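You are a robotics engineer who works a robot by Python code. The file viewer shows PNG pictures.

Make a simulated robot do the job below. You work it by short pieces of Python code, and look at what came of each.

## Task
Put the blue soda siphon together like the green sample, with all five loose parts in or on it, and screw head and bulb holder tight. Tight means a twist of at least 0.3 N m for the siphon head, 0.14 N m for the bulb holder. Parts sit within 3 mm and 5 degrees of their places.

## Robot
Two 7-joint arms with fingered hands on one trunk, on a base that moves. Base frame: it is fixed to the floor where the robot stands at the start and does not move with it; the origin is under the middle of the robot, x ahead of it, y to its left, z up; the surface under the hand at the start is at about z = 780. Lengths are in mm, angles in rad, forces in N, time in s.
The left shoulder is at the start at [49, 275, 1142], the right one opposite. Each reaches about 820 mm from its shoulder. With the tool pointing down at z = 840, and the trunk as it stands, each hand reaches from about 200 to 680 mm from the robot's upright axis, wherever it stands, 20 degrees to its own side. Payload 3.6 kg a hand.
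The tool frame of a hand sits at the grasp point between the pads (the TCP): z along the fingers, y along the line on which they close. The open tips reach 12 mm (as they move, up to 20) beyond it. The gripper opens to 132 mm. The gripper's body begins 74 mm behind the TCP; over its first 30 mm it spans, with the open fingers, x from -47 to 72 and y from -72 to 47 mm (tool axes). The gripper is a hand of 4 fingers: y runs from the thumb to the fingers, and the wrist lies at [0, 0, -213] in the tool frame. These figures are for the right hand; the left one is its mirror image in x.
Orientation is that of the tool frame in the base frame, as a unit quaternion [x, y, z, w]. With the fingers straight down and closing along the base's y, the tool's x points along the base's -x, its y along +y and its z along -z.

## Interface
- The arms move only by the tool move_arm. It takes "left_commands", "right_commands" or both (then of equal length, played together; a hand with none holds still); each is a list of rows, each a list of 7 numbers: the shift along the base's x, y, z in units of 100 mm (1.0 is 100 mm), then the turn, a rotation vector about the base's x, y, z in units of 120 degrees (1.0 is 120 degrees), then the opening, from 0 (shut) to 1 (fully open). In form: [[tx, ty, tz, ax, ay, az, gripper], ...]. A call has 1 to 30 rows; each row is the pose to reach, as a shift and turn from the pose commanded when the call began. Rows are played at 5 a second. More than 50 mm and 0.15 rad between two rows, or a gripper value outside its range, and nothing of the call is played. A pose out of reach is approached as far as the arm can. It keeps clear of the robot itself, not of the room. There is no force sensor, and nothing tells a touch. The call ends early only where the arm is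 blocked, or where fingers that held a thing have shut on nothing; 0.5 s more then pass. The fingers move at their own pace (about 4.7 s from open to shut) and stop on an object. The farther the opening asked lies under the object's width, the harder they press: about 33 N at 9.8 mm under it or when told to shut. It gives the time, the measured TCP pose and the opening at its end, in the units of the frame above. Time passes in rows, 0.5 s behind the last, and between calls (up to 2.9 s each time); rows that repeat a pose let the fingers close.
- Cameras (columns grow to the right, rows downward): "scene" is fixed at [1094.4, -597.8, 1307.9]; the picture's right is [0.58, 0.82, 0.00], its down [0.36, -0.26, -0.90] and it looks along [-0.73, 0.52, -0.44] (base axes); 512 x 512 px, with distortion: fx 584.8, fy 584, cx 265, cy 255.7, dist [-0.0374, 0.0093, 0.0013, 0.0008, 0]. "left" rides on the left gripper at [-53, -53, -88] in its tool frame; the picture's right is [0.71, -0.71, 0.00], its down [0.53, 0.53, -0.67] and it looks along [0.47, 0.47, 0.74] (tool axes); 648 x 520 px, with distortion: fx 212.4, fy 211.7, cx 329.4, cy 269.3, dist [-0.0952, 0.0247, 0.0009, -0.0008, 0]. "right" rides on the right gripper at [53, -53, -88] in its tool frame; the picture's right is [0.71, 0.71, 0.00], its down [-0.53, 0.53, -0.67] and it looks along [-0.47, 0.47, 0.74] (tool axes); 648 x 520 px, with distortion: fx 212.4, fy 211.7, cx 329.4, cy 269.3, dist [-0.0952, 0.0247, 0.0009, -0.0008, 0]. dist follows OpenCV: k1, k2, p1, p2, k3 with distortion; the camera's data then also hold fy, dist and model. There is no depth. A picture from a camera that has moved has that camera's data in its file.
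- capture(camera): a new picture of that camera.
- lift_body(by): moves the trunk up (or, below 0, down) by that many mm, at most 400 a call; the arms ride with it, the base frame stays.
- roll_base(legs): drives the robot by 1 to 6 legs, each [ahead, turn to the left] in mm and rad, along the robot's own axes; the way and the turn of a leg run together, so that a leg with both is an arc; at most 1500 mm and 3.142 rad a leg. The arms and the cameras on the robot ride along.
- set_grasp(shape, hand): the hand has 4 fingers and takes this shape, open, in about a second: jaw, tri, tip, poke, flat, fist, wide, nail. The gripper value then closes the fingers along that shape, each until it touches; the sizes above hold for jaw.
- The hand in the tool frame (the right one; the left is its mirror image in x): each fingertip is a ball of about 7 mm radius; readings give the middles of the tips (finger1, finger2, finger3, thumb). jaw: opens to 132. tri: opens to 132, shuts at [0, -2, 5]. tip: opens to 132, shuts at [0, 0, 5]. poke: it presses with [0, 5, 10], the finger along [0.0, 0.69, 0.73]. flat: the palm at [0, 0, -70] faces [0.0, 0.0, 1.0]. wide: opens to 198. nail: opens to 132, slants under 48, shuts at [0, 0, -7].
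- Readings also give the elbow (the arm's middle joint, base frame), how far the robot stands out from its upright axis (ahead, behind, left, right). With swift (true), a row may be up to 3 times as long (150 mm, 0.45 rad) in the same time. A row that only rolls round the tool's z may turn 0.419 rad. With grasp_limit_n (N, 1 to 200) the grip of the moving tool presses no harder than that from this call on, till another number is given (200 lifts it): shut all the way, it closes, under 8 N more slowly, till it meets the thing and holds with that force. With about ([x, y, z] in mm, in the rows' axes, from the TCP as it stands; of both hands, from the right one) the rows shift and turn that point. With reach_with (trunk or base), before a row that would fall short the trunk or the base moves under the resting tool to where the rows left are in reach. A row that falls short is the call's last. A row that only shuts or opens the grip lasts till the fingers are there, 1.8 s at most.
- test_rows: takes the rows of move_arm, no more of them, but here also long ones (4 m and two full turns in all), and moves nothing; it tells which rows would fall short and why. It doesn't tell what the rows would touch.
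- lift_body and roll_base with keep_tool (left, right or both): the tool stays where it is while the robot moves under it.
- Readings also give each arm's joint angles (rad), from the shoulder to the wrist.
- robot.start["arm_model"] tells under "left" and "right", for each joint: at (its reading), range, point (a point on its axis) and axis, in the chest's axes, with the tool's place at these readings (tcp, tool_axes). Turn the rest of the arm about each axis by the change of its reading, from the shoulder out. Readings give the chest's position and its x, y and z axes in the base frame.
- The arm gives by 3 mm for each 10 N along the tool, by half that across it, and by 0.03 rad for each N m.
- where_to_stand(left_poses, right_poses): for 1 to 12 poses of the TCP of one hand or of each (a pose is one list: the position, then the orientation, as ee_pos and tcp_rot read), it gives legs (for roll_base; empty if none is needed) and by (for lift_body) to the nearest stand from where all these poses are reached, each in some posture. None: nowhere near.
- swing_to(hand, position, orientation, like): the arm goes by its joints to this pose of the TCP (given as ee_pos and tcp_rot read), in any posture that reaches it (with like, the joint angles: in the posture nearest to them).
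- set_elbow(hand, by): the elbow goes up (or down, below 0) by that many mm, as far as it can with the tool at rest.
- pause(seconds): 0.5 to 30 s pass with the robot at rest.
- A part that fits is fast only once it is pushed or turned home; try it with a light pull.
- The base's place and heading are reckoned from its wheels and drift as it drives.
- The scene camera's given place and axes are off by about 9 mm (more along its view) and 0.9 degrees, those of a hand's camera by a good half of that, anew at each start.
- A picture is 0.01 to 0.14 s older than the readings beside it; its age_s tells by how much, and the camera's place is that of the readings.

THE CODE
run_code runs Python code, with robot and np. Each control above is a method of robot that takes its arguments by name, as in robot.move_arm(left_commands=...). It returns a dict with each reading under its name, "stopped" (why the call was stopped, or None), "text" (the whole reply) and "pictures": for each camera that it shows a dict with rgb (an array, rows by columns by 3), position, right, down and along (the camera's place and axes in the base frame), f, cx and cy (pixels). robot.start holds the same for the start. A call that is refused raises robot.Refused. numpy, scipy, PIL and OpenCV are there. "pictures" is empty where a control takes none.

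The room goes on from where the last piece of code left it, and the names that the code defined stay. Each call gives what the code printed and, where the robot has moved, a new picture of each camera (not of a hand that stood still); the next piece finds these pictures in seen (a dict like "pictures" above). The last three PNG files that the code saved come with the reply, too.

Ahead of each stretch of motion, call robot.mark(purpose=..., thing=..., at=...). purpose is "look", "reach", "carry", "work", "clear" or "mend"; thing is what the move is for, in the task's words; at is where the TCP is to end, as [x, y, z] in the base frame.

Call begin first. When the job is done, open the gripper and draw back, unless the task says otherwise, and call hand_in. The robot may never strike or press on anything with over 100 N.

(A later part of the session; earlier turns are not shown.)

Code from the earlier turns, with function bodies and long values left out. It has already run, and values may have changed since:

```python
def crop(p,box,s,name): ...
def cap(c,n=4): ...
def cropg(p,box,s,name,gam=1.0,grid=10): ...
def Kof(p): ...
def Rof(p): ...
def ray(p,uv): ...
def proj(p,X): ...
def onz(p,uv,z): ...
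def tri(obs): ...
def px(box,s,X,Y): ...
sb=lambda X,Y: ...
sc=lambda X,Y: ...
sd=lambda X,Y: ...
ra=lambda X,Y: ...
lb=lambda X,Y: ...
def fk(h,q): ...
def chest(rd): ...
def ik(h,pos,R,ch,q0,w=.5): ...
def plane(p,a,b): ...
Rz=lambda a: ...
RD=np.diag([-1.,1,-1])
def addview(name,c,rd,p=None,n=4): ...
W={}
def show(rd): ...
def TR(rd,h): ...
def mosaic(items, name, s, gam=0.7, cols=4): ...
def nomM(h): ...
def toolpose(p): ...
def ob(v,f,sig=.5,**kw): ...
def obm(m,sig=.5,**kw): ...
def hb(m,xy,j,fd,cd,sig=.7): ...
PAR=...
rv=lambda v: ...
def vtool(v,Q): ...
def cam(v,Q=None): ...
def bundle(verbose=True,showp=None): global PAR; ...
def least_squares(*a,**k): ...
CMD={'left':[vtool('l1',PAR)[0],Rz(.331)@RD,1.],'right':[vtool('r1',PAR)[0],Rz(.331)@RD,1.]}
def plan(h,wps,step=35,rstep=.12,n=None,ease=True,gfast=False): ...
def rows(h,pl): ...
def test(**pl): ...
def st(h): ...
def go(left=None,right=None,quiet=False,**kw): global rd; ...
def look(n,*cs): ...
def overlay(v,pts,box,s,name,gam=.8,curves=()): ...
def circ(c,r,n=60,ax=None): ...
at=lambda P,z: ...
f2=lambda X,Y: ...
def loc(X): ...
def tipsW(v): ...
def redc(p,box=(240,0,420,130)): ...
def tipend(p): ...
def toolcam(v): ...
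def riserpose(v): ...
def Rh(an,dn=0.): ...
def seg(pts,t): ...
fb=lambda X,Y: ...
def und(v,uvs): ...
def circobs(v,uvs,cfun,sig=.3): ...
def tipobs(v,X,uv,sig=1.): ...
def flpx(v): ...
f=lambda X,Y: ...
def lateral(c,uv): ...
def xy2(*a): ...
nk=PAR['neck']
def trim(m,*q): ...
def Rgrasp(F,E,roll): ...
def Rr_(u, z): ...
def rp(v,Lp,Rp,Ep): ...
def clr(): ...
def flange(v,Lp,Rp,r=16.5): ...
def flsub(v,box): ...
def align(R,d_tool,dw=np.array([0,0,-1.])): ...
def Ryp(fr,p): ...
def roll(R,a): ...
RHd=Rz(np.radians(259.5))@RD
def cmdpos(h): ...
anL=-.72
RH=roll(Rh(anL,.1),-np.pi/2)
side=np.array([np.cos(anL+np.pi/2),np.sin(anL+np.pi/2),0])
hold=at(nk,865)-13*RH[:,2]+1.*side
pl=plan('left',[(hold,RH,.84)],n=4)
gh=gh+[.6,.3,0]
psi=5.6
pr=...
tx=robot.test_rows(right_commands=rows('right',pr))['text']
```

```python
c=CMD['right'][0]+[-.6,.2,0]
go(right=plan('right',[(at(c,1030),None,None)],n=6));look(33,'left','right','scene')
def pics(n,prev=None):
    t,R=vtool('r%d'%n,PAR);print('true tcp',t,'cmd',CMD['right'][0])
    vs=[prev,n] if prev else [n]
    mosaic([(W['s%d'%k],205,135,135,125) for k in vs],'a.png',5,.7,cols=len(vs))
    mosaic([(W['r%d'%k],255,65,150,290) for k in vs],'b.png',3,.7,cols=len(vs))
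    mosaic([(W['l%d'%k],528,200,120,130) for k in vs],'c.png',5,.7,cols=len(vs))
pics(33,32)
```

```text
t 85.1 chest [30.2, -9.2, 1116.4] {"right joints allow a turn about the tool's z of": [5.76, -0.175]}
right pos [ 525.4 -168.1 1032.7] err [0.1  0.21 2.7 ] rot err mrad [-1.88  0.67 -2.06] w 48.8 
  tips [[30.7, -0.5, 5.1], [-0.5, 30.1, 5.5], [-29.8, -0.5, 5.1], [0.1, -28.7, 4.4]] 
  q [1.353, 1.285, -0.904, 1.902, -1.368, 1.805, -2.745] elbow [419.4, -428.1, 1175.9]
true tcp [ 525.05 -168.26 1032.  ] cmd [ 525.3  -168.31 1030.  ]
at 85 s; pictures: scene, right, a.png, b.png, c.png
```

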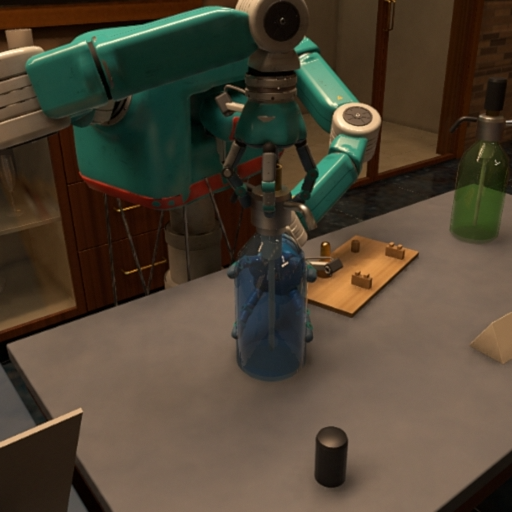

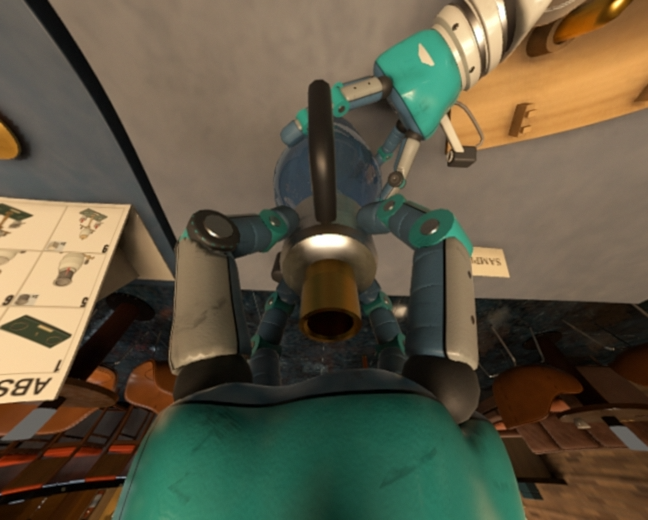

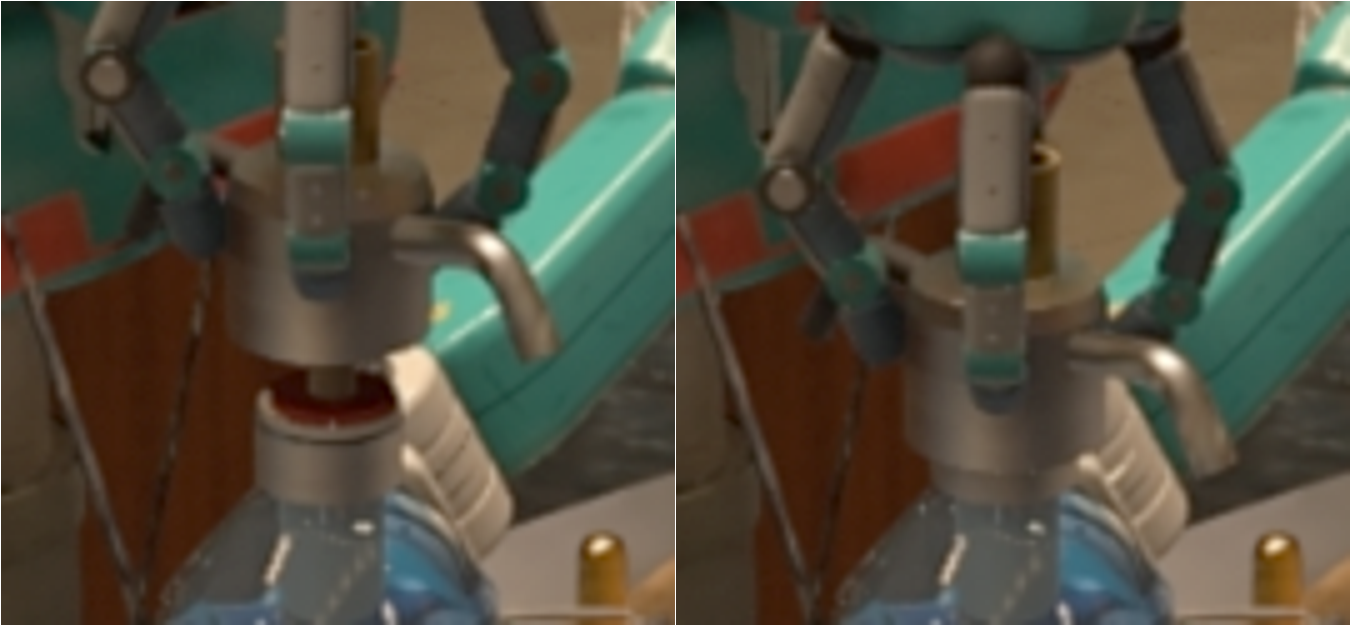

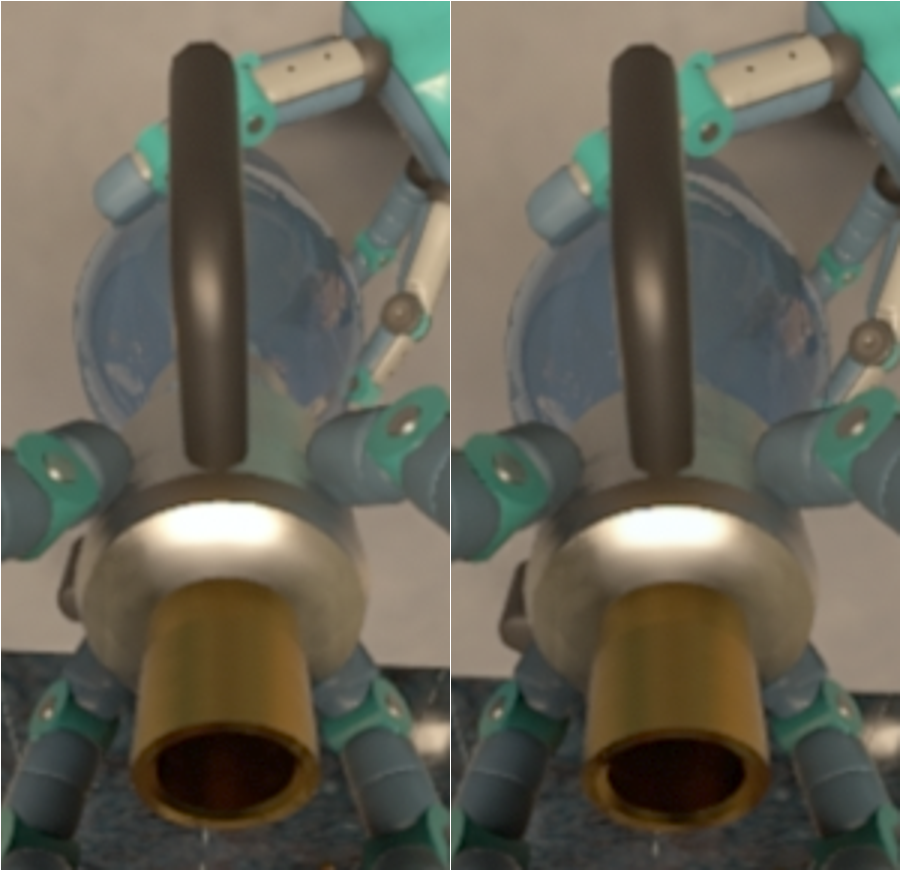

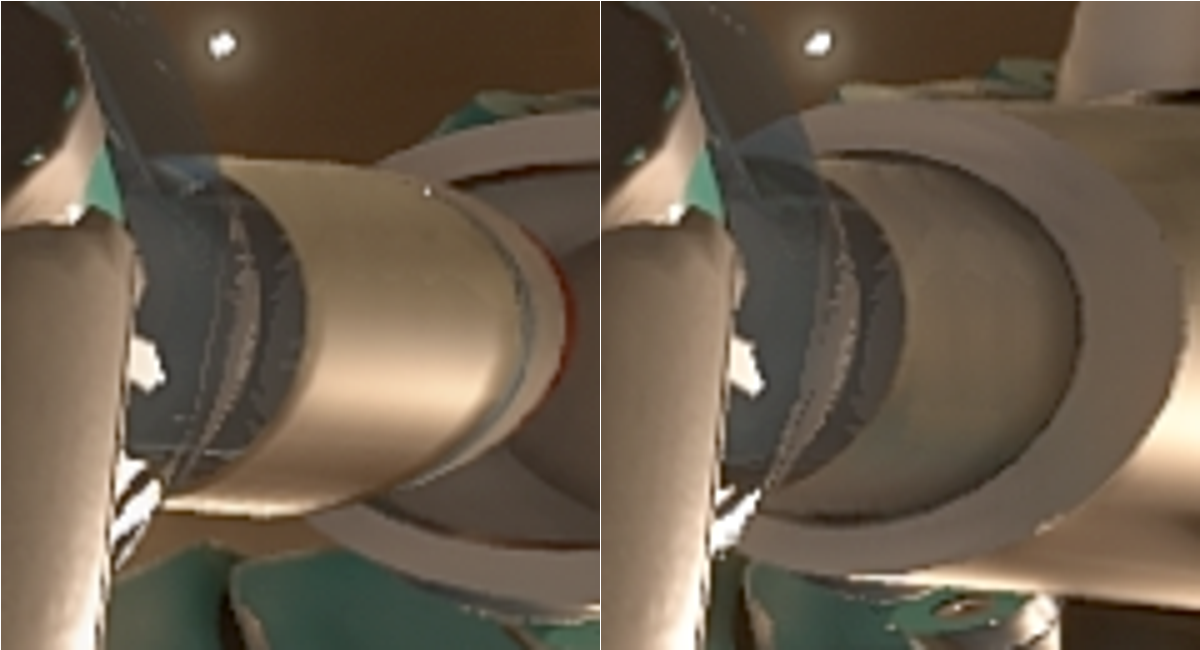

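```python
robot.mark(purpose='work',thing='siphon head',at=[525,-168,1020])
def turn(dpsi,dz,rs=.3,n=None,g=None):
    global psi
    c,R,g0=CMD['right'];n=n or int(np.ceil(abs(dpsi)/rs));g=g0 if g is None else g
    pr=[(c+[0,0,dz*k/n],Rz(psi+dpsi*k/n)@RD,g) for k in range(1,n+1)]
    ok=go(right=pr);psi+=dpsi;return ok
go(right=[(at(c,1028.5),CMD['right'][1],.25)]+[(at(c,1028.5-.15*k),Rz(psi-.25*k)@RD,.25) for k in range(1,7)]);psi-=1.5
look(34,'left','right','scene');pics(34,33)
```

```text
t 87.0 chest [30.7, -9.9, 1115.9] {"right joints allow a turn about the tool's z of": [4.189, -1.745]}
right pos [ 524.9 -168.8 1028.6] err [-0.4  -0.49  1.  ] rot err mrad [ 0.    0.   -5.19] w 49.0 
  tips [[29.2, 0.1, 4.8], [-0.5, 30.1, 5.5], [-28.5, 0.6, 3.9], [0.1, -28.7, 4.4]] 
  q [1.412, 1.314, -0.995, 1.911, -1.346, 1.752, -1.253] elbow [415.8, -430.1, 1185.1]
true tcp [ 524.48 -168.38 1029.29] cmd [ 525.3  -168.31 1027.6 ]
at 87 s; pictures: scene, right, a.png, b.png, c.png
```

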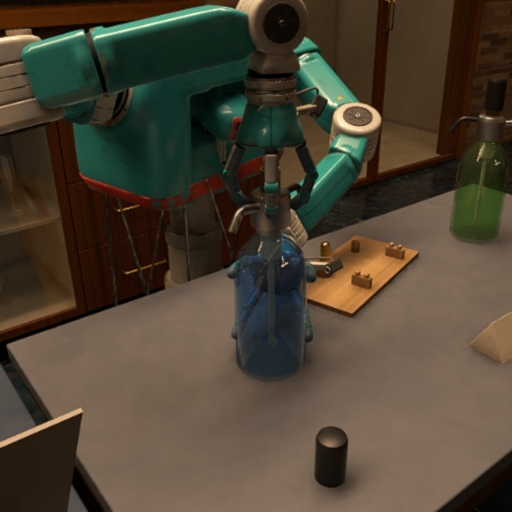

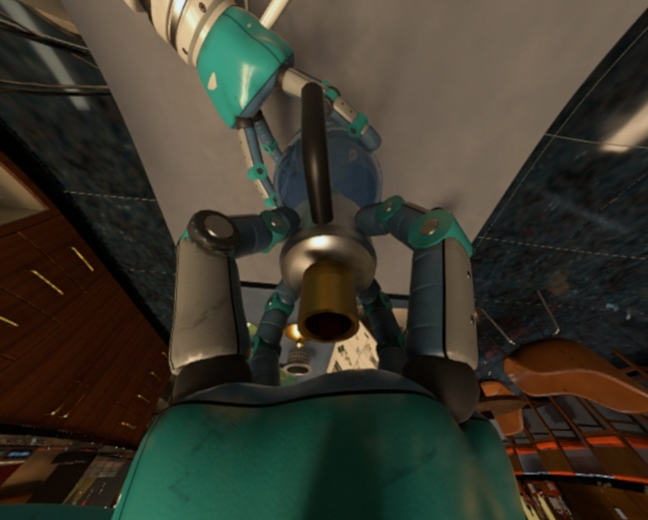

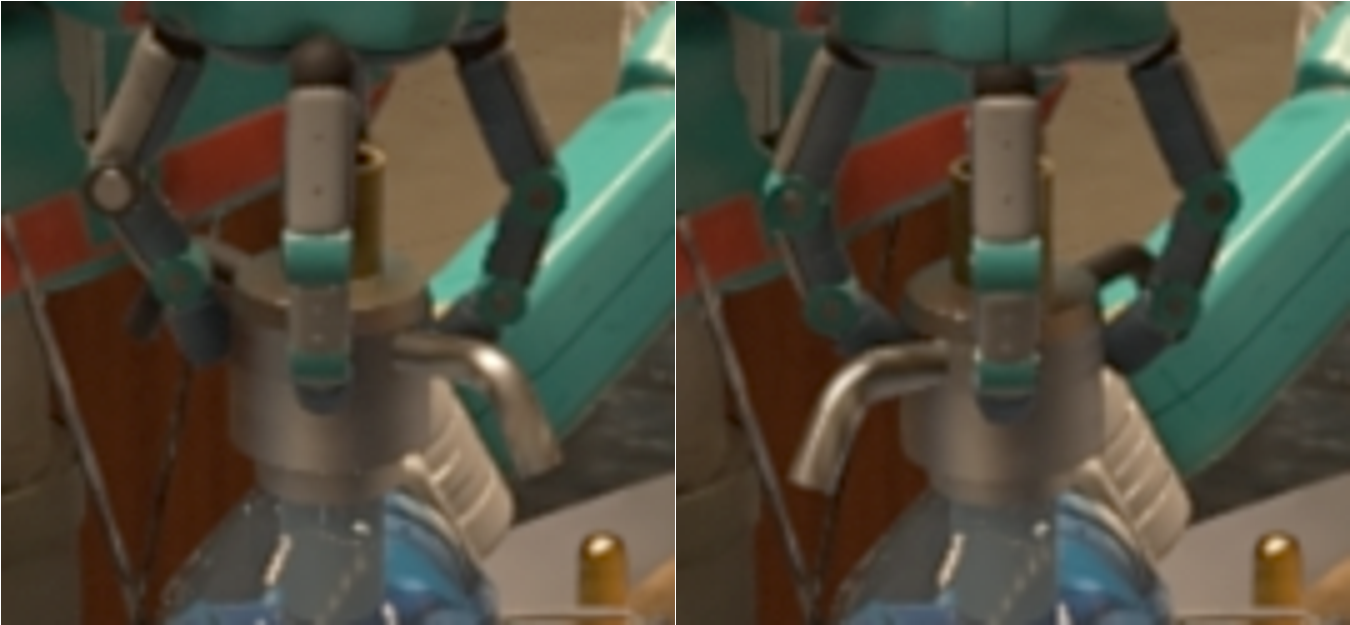

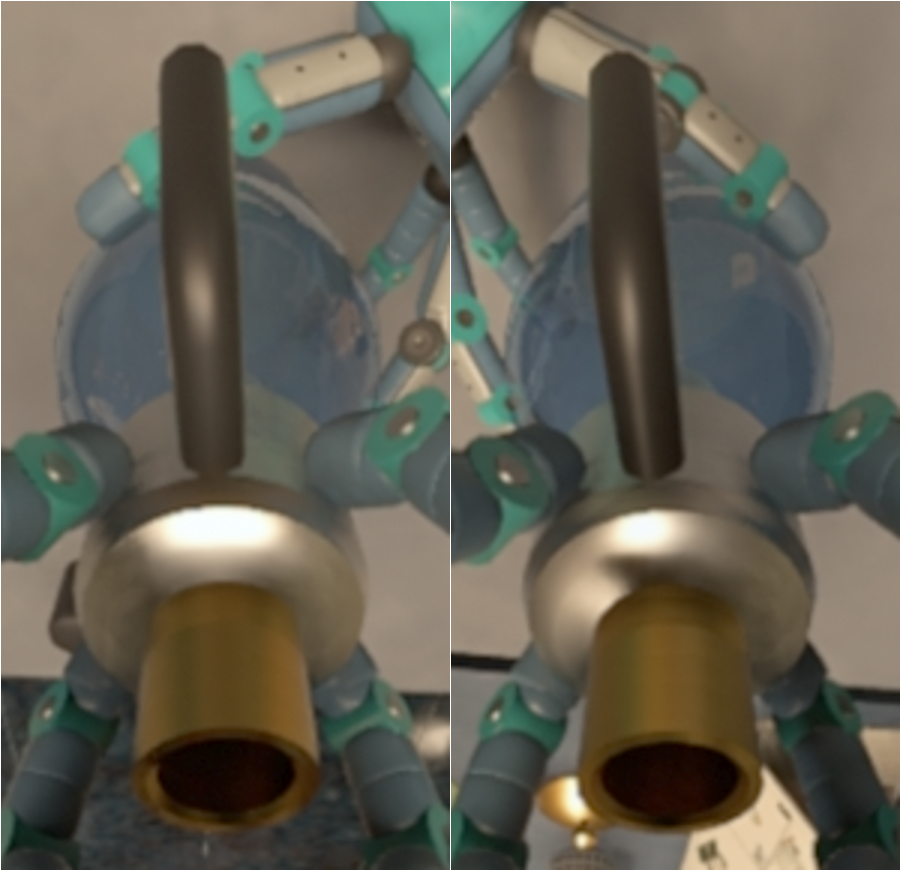

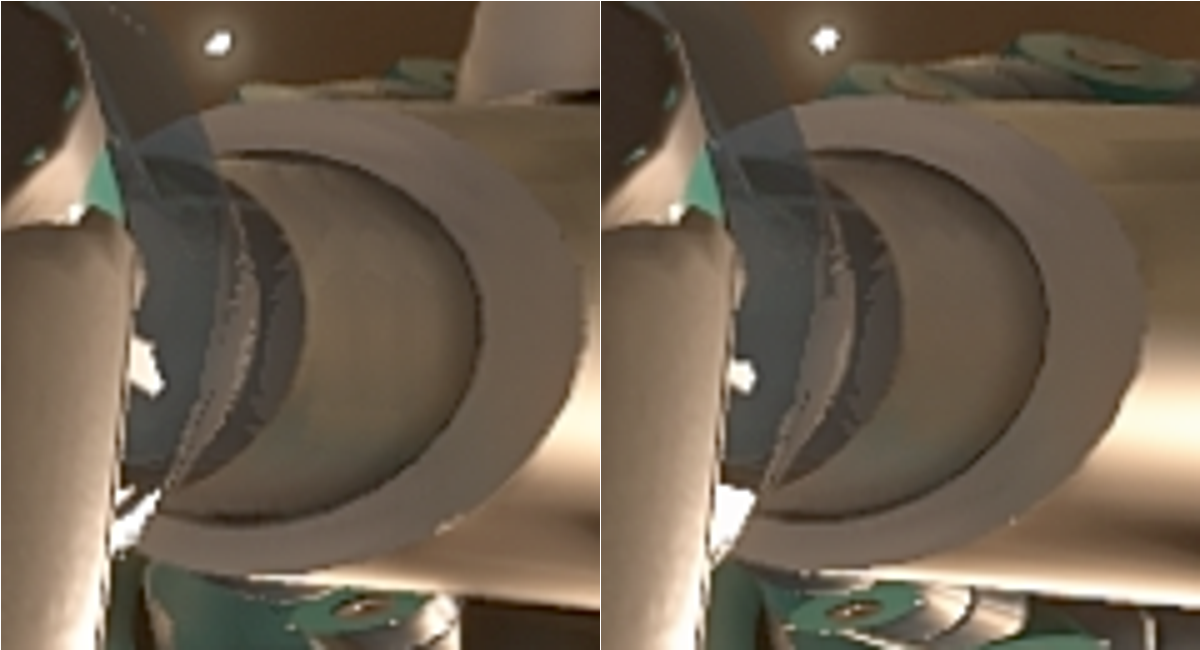

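```python
turn(-1.5,-4);look(35,'left','right','scene');pics(35,34)
```

```text
t 88.5 chest [30.2, -9.9, 1116.4] {"right joints allow a turn about the tool's z of": [2.793, -3.142]}
right pos [ 526.  -168.4 1028.1] err [ 0.7  -0.09  4.5 ] rot err mrad [-1.93  0.54 -3.19] w 48.3 
  tips [[29.2, 0.1, 4.8], [-0.3, 30.3, 4.7], [-28.5, 0.6, 3.9], [0.1, -28.7, 4.4]] 
  q [1.471, 1.335, -1.086, 1.911, -1.323, 1.705, 0.232] elbow [412.2, -430.6, 1198.8]
true tcp [ 525.17 -168.71 1028.33] cmd [ 525.3  -168.31 1023.6 ]
at 89 s; pictures: scene, right, a.png, b.png, c.png
```

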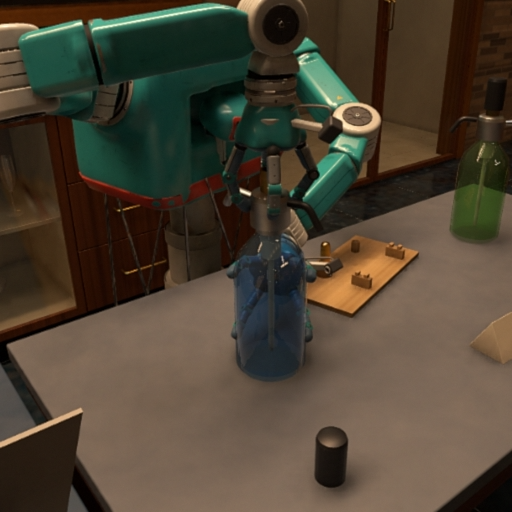

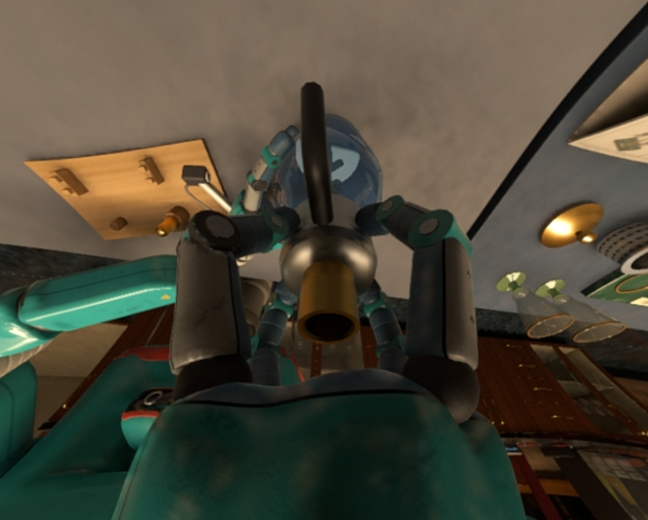

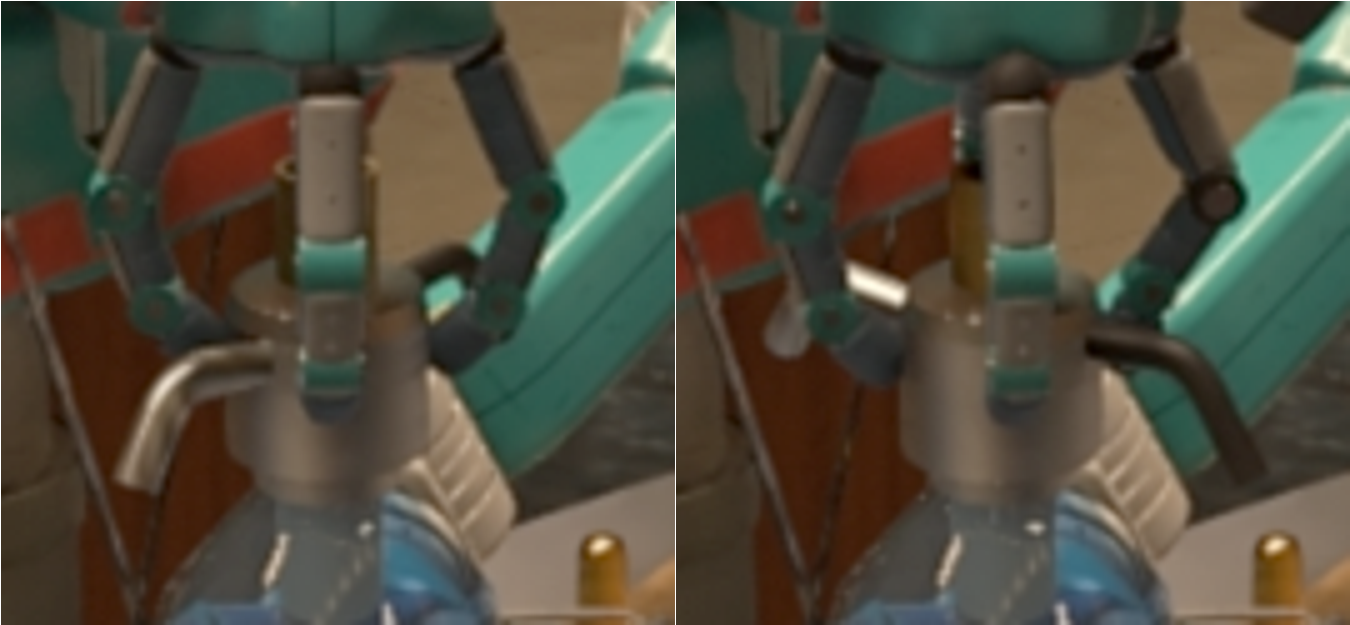

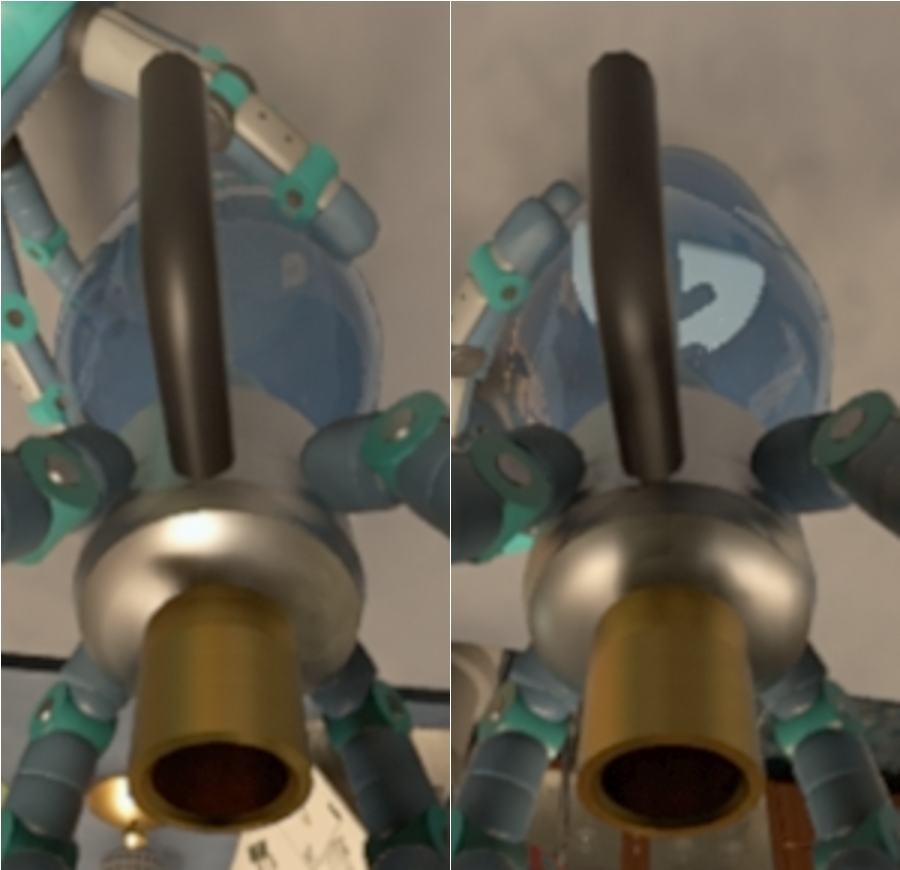

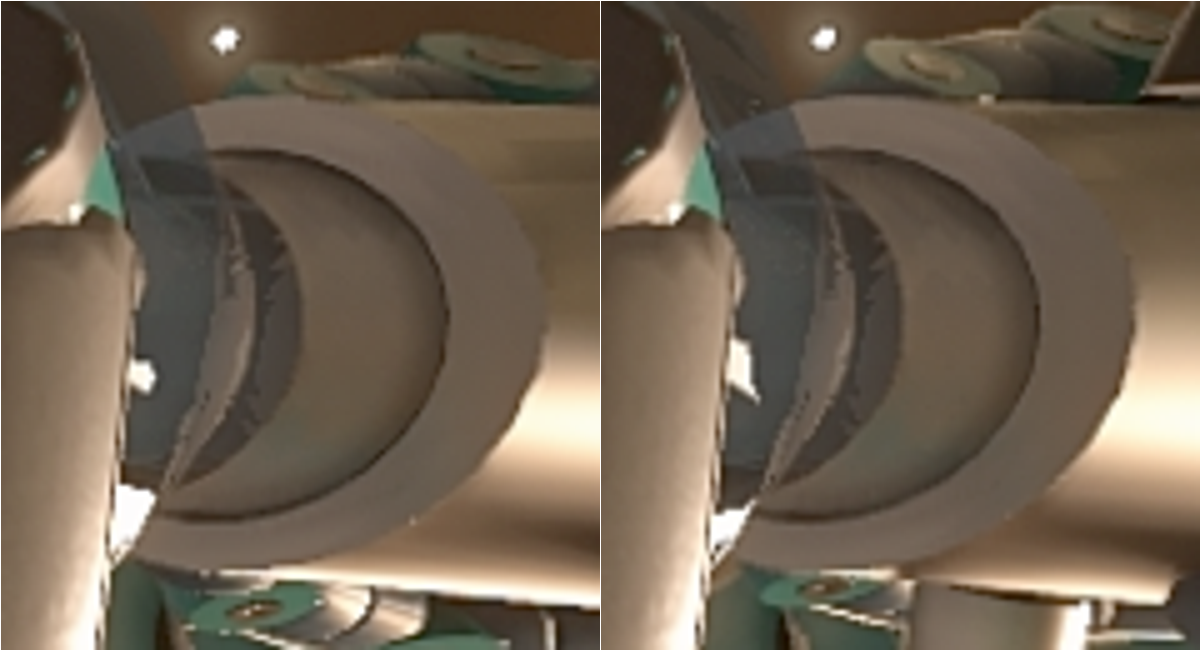

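```python
turn(-2.6,0,rs=.38);look(36,'left','right','scene');pics(36,35)
def gap(v):
    a=W[v]['rgb'][260:268,575:646].astype(float).mean((0,2));return a
def zcyl(v,uv,r):
    o,d=ray(cam(v),uv);p=(o-nk)[:2];A=d[:2]@d[:2];b=p@d[:2];s_=(-b-np.sqrt(b*b-A*(p@p-r*r)))/A;return o[2]+d[2]*s_
def hgt(v):
    a=gap(v);g=np.diff(a);i=10+np.argmax(g[10:16]);w=g[i-1:i+2].clip(0);x0=575.5+(w*np.arange(i-1,i+2)).sum()/w.sum()
    j=i+3+np.argmax(g[i+3:i+40]);w=g[j-1:j+2].clip(0);x1=575.5+(w*np.arange(j-1,j+2)).sum()/w.sum()
    return round(x0,2),round(x1,2),round(zcyl(v,(x1,264),20.2)-zcyl(v,(x0,264),19.4),2)
for v in('l33','l34','l35','l36'):print(hgt(v))
```

```text
t 90.4 chest [29.1, -9.0, 1117.6] {"right joints allow a turn about the tool's z of": [0.175, -5.76]}
right pos [ 526.2 -168.1 1028.3] err [0.9  0.21 4.7 ] rot err mrad [-2. -4. -4.] w 48.2 
  tips [[29.2, 0.1, 4.8], [-0.3, 30.3, 4.7], [-28.5, 0.6, 3.9], [-0.3, -28.8, 4.8]] 
  q [1.587, 1.365, -1.246, 1.92, -1.29, 1.625, 2.815] elbow [404.2, -429.1, 1220.3]
true tcp [ 524.68 -168.82 1028.23] cmd [ 525.3  -168.31 1023.6 ]
(np.float64(588.83), np.float64(624.02), np.float64(13.43))
(np.float64(588.02), np.float64(617.41), np.float64(10.97))
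(np.float64(588.03), np.float64(615.5), np.float64(10.2))
(np.float64(588.02), np.float64(612.31), np.float64(9.11))
at 90 s; pictures: scene, right, a.png, b.png, c.png
```

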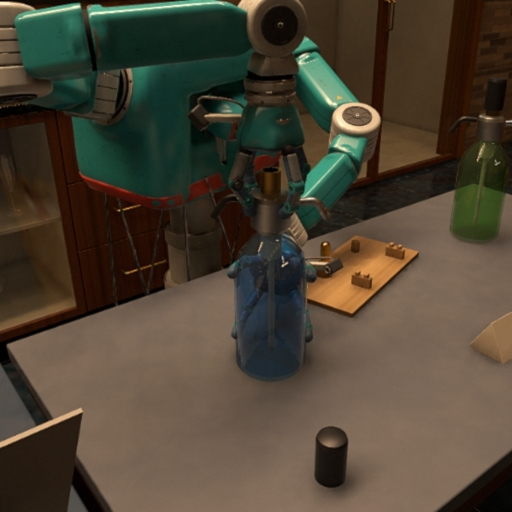

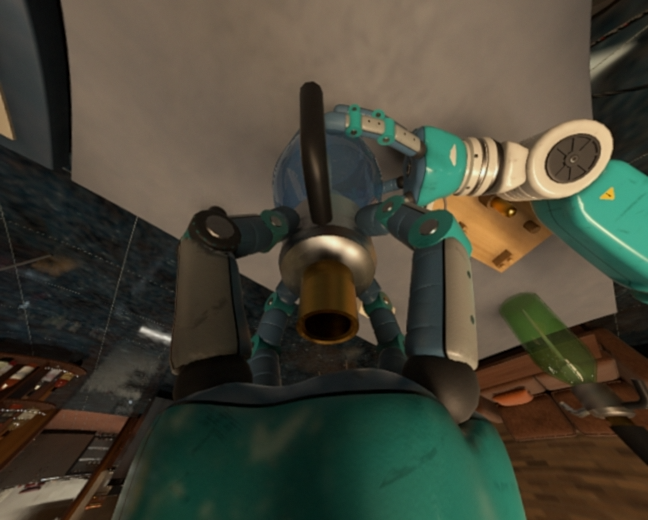

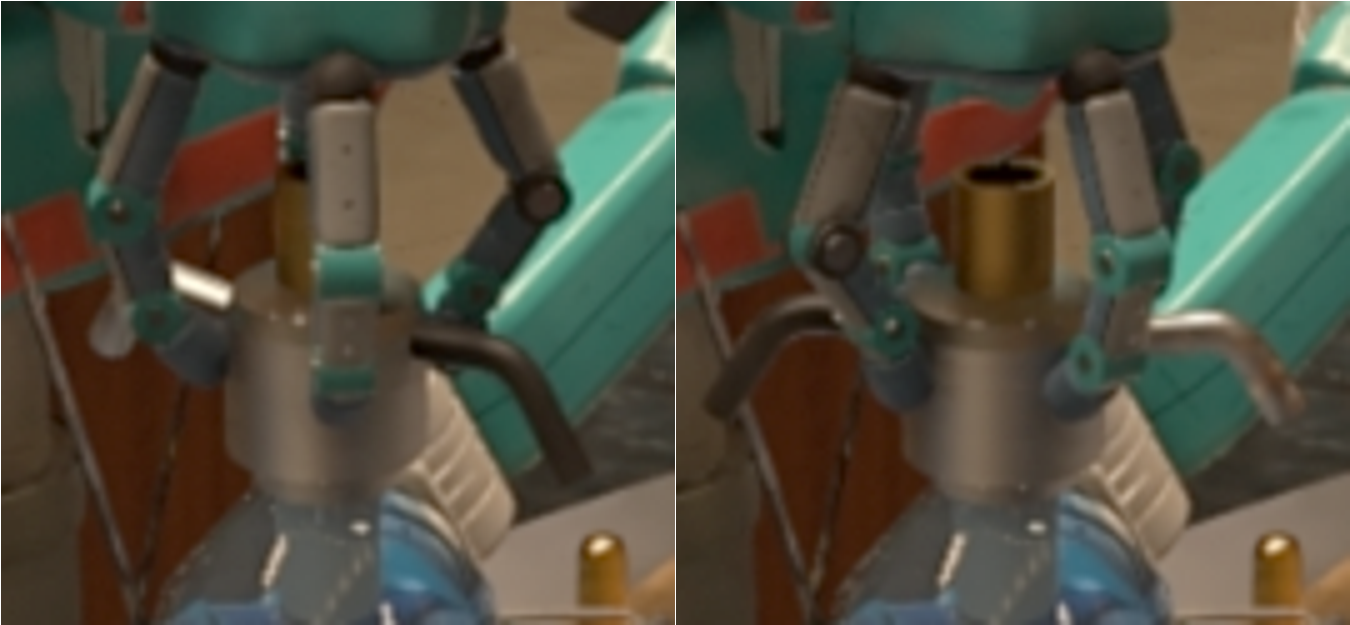

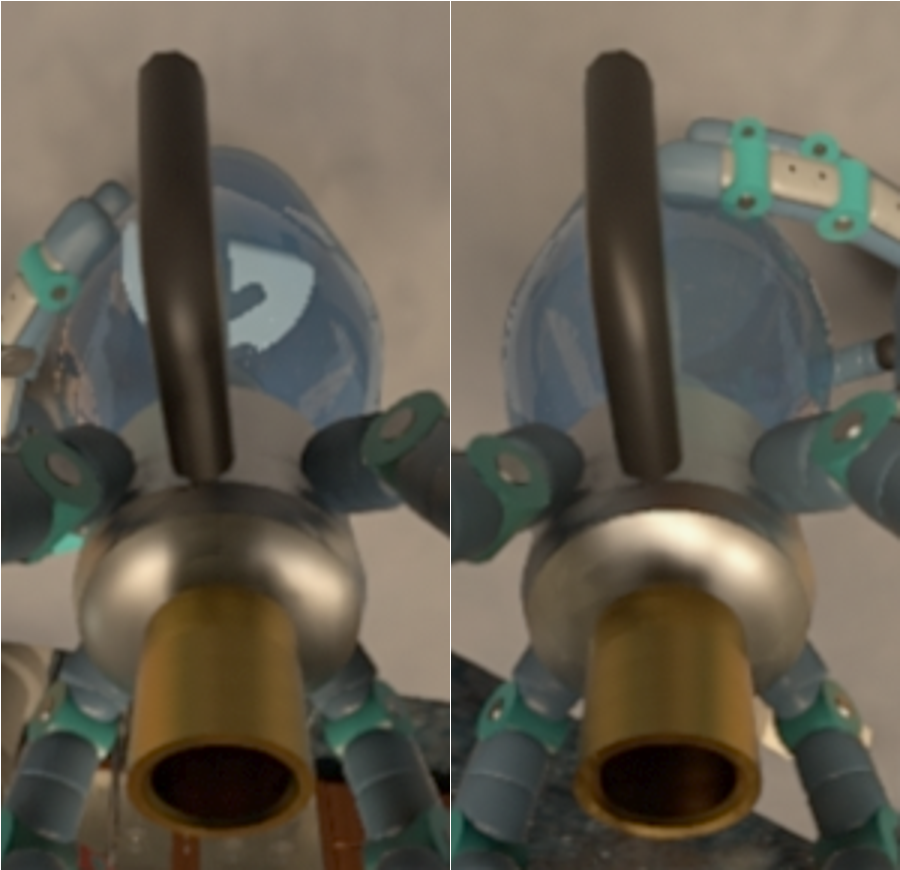

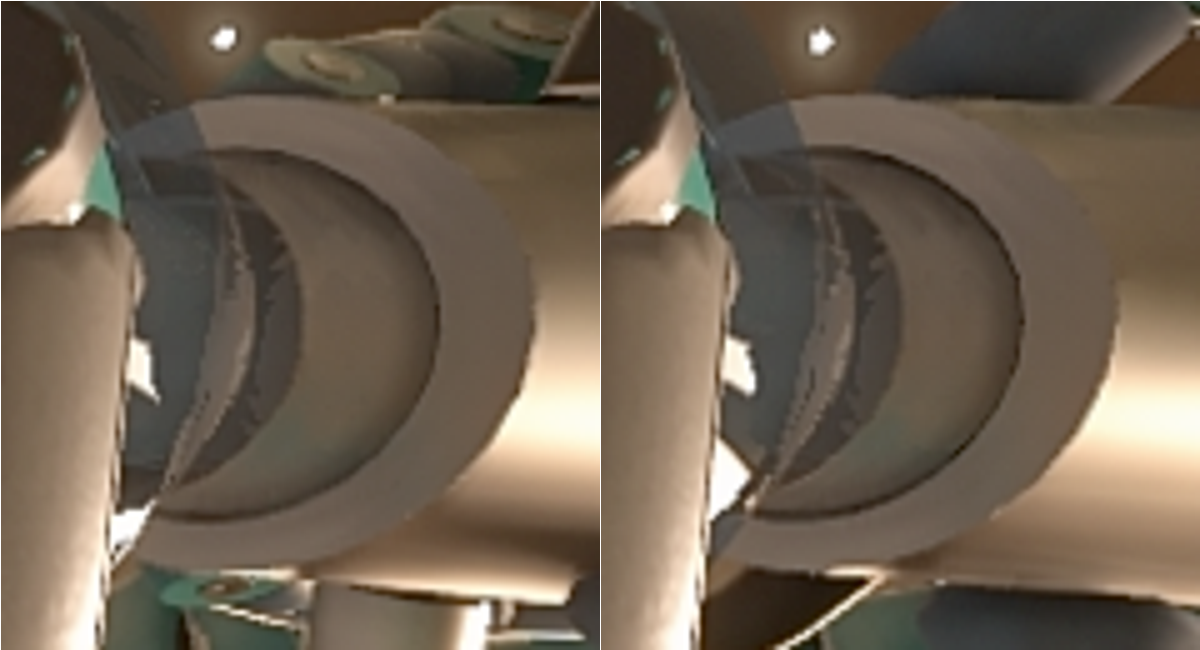

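```python
cH=np.array([525.1,-168.6,0])
def R_(p): return Rz(p)@RD
def wind(z,g,psi_to=5.65,pre=()):
    global psi
    c,R,g0=CMD['right'];n=int(np.ceil(abs(psi_to-psi)/.41))
    pr=list(pre)+[(at(cH,z),R_(psi+(psi_to-psi)*k/n),g) for k in range(1,n+1)]
    ok=go(right=pr,quiet=True);psi=psi_to;return ok
R0=CMD['right'][1]
wind(1062,.27,pre=[(at(cH,1025.5),R0,.46),(at(cH,1027),R0,.46),(at(cH,1040),R0,.46),(at(cH,1055),R0,.46),(at(cH,1062),R0,.42)])
st('right');look(37,'left','right','scene');pics(37,36);print(hgt('l37'))
```

```text
right pos [ 526.  -168.7 1064.4] err [ 0.9 -0.1  2.4] rot err mrad [-1.28  2.52 -1.46] w 34.7 
  tips [[23.8, -0.1, 5.3], [-0.6, 24.1, 5.7], [-24.1, -0.2, 5.2], [-0.1, -25.0, 4.9]] 
  q [1.449, 1.3, -0.935, 1.862, -1.307, 1.838, -2.81] elbow [415.8, -428.1, 1195.6]
true tcp [ 524.33 -168.25 1064.52] cmd [ 525.1 -168.6 1062. ]
(np.float64(587.95), np.float64(612.03), np.float64(9.0))
at 95 s; pictures: scene, right, a.png, b.png, c.png
```

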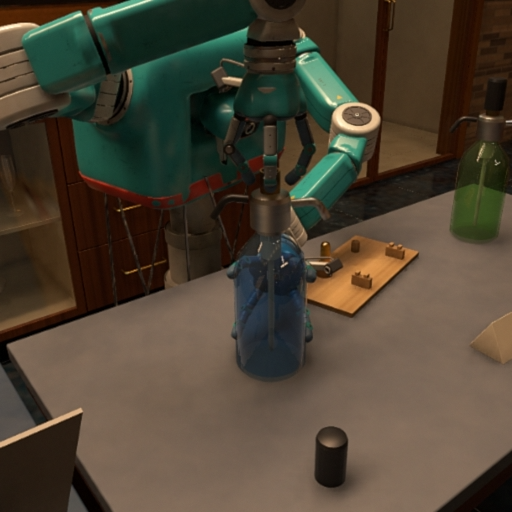

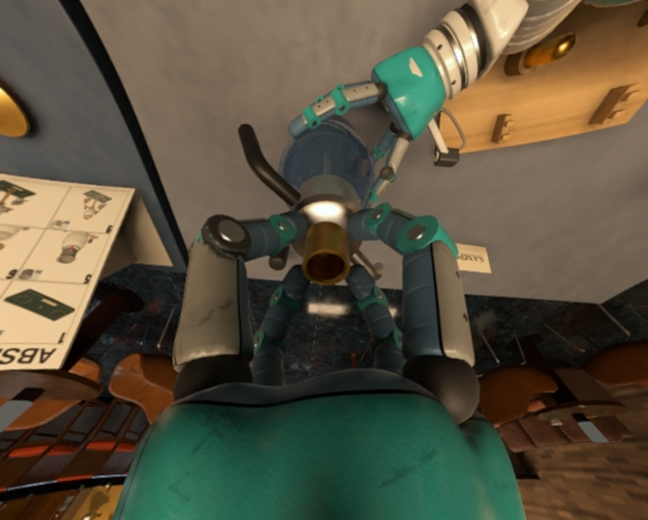

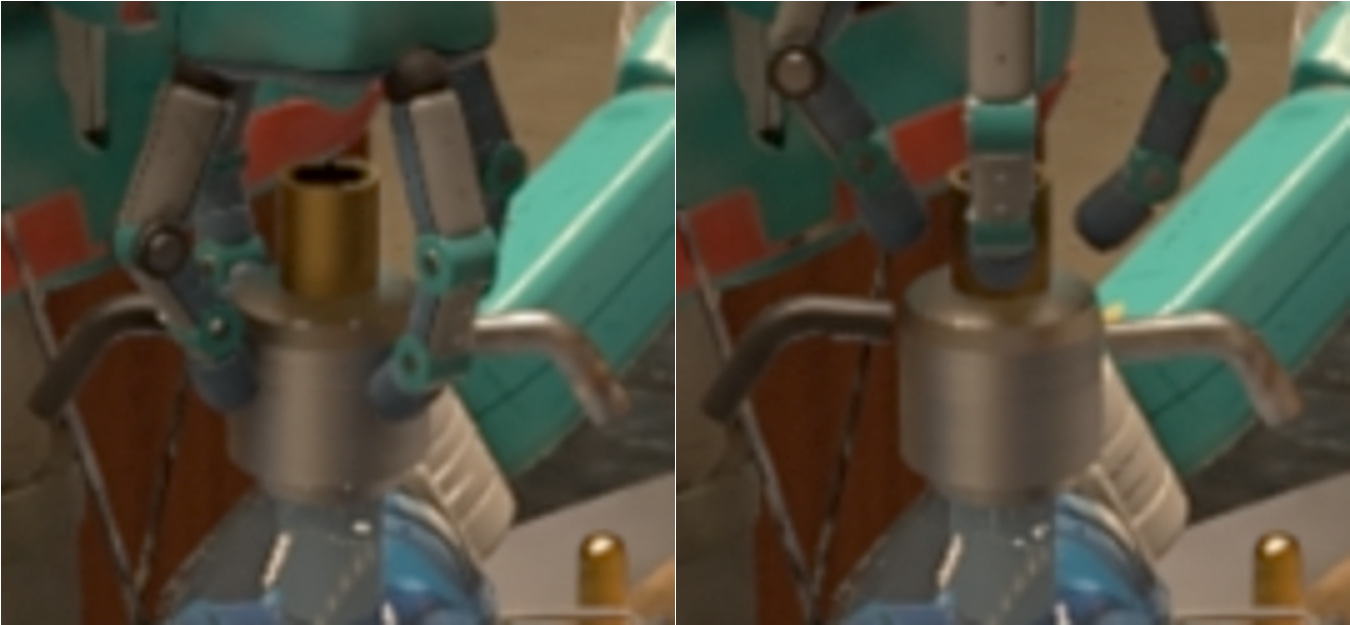

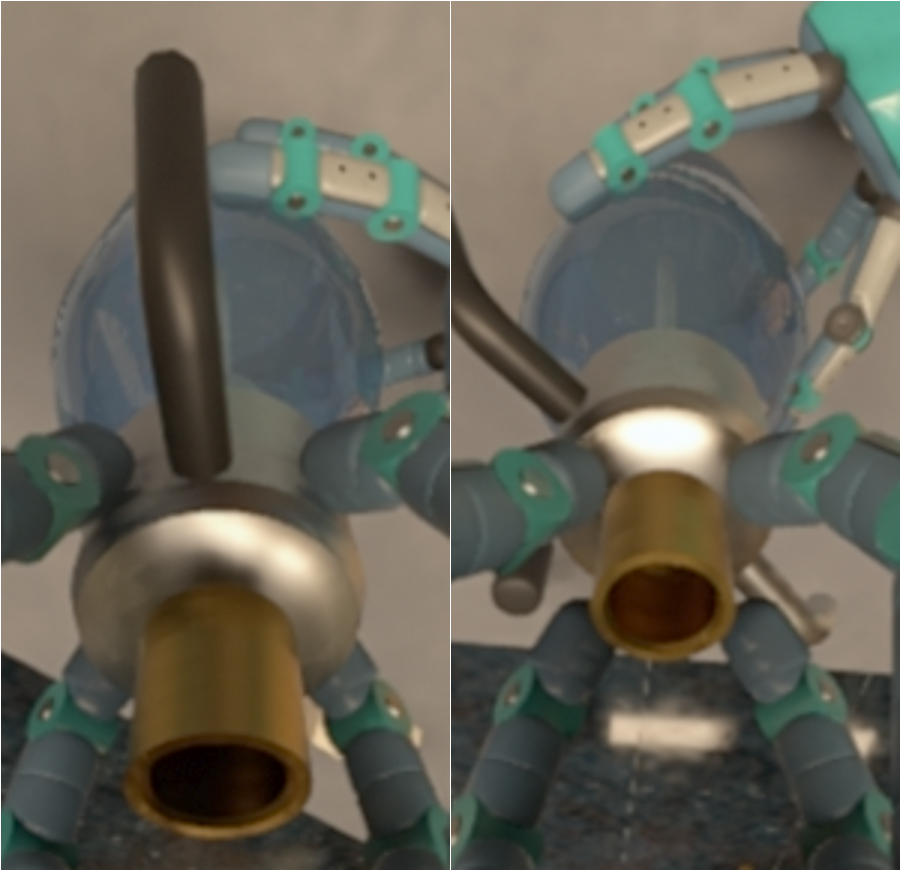

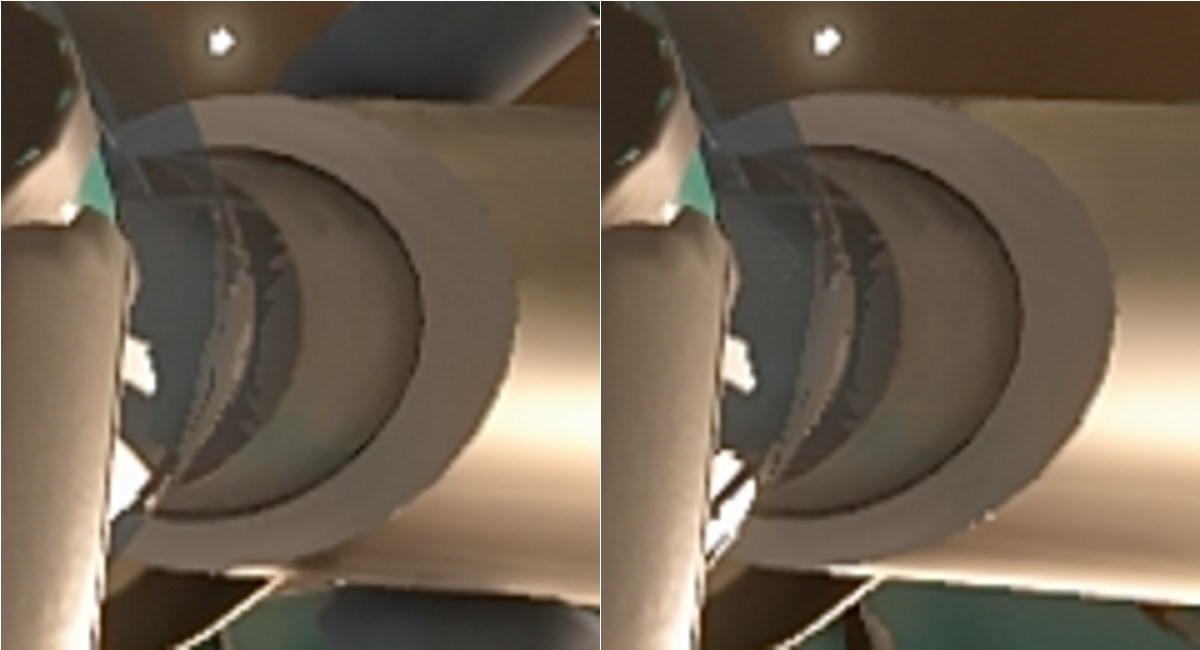

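```python
def stroke(dpsi,dz,g,lim,rs=.38):
    global psi
    c,R,g0=CMD['right'];n=int(np.ceil(abs(dpsi)/rs))
    pr=[(c,R,g)]+[(c+[0,0,dz*k/n],R_(psi+dpsi*k/n),g) for k in range(1,n+1)]
    ok=go(right=pr,grasp_limit_n=lim);psi+=dpsi;return ok
stroke(-5.7,-3,.08,10);look(38,'left','right','scene');pics(38,37);print(hgt('l38'))
```

```text
t 99.0 chest [29.5, -8.9, 1117.8] {"right joints allow a turn about the tool's z of": [0.175, -5.934]}
right pos [ 524.7 -170.1 1061.8] err [-0.4 -1.5  2.8] rot err mrad [0.   0.   2.01] w 23.6 
  tips [[16.5, 0.0, 4.8], [0.0, 16.8, 5.4], [-18.1, 0.9, 5.1], [0.5, -16.2, 4.2]] 
  q [1.785, 1.384, -1.408, 1.88, -1.192, 1.62, 2.822] elbow [395.4, -430.5, 1250.8]
true tcp [ 524.63 -170.12 1061.42] cmd [ 525.1 -168.6 1059. ]
(np.float64(588.09), np.float64(622.91), np.float64(13.01))
at 99 s; pictures: scene, right, a.png, b.png, c.png
```

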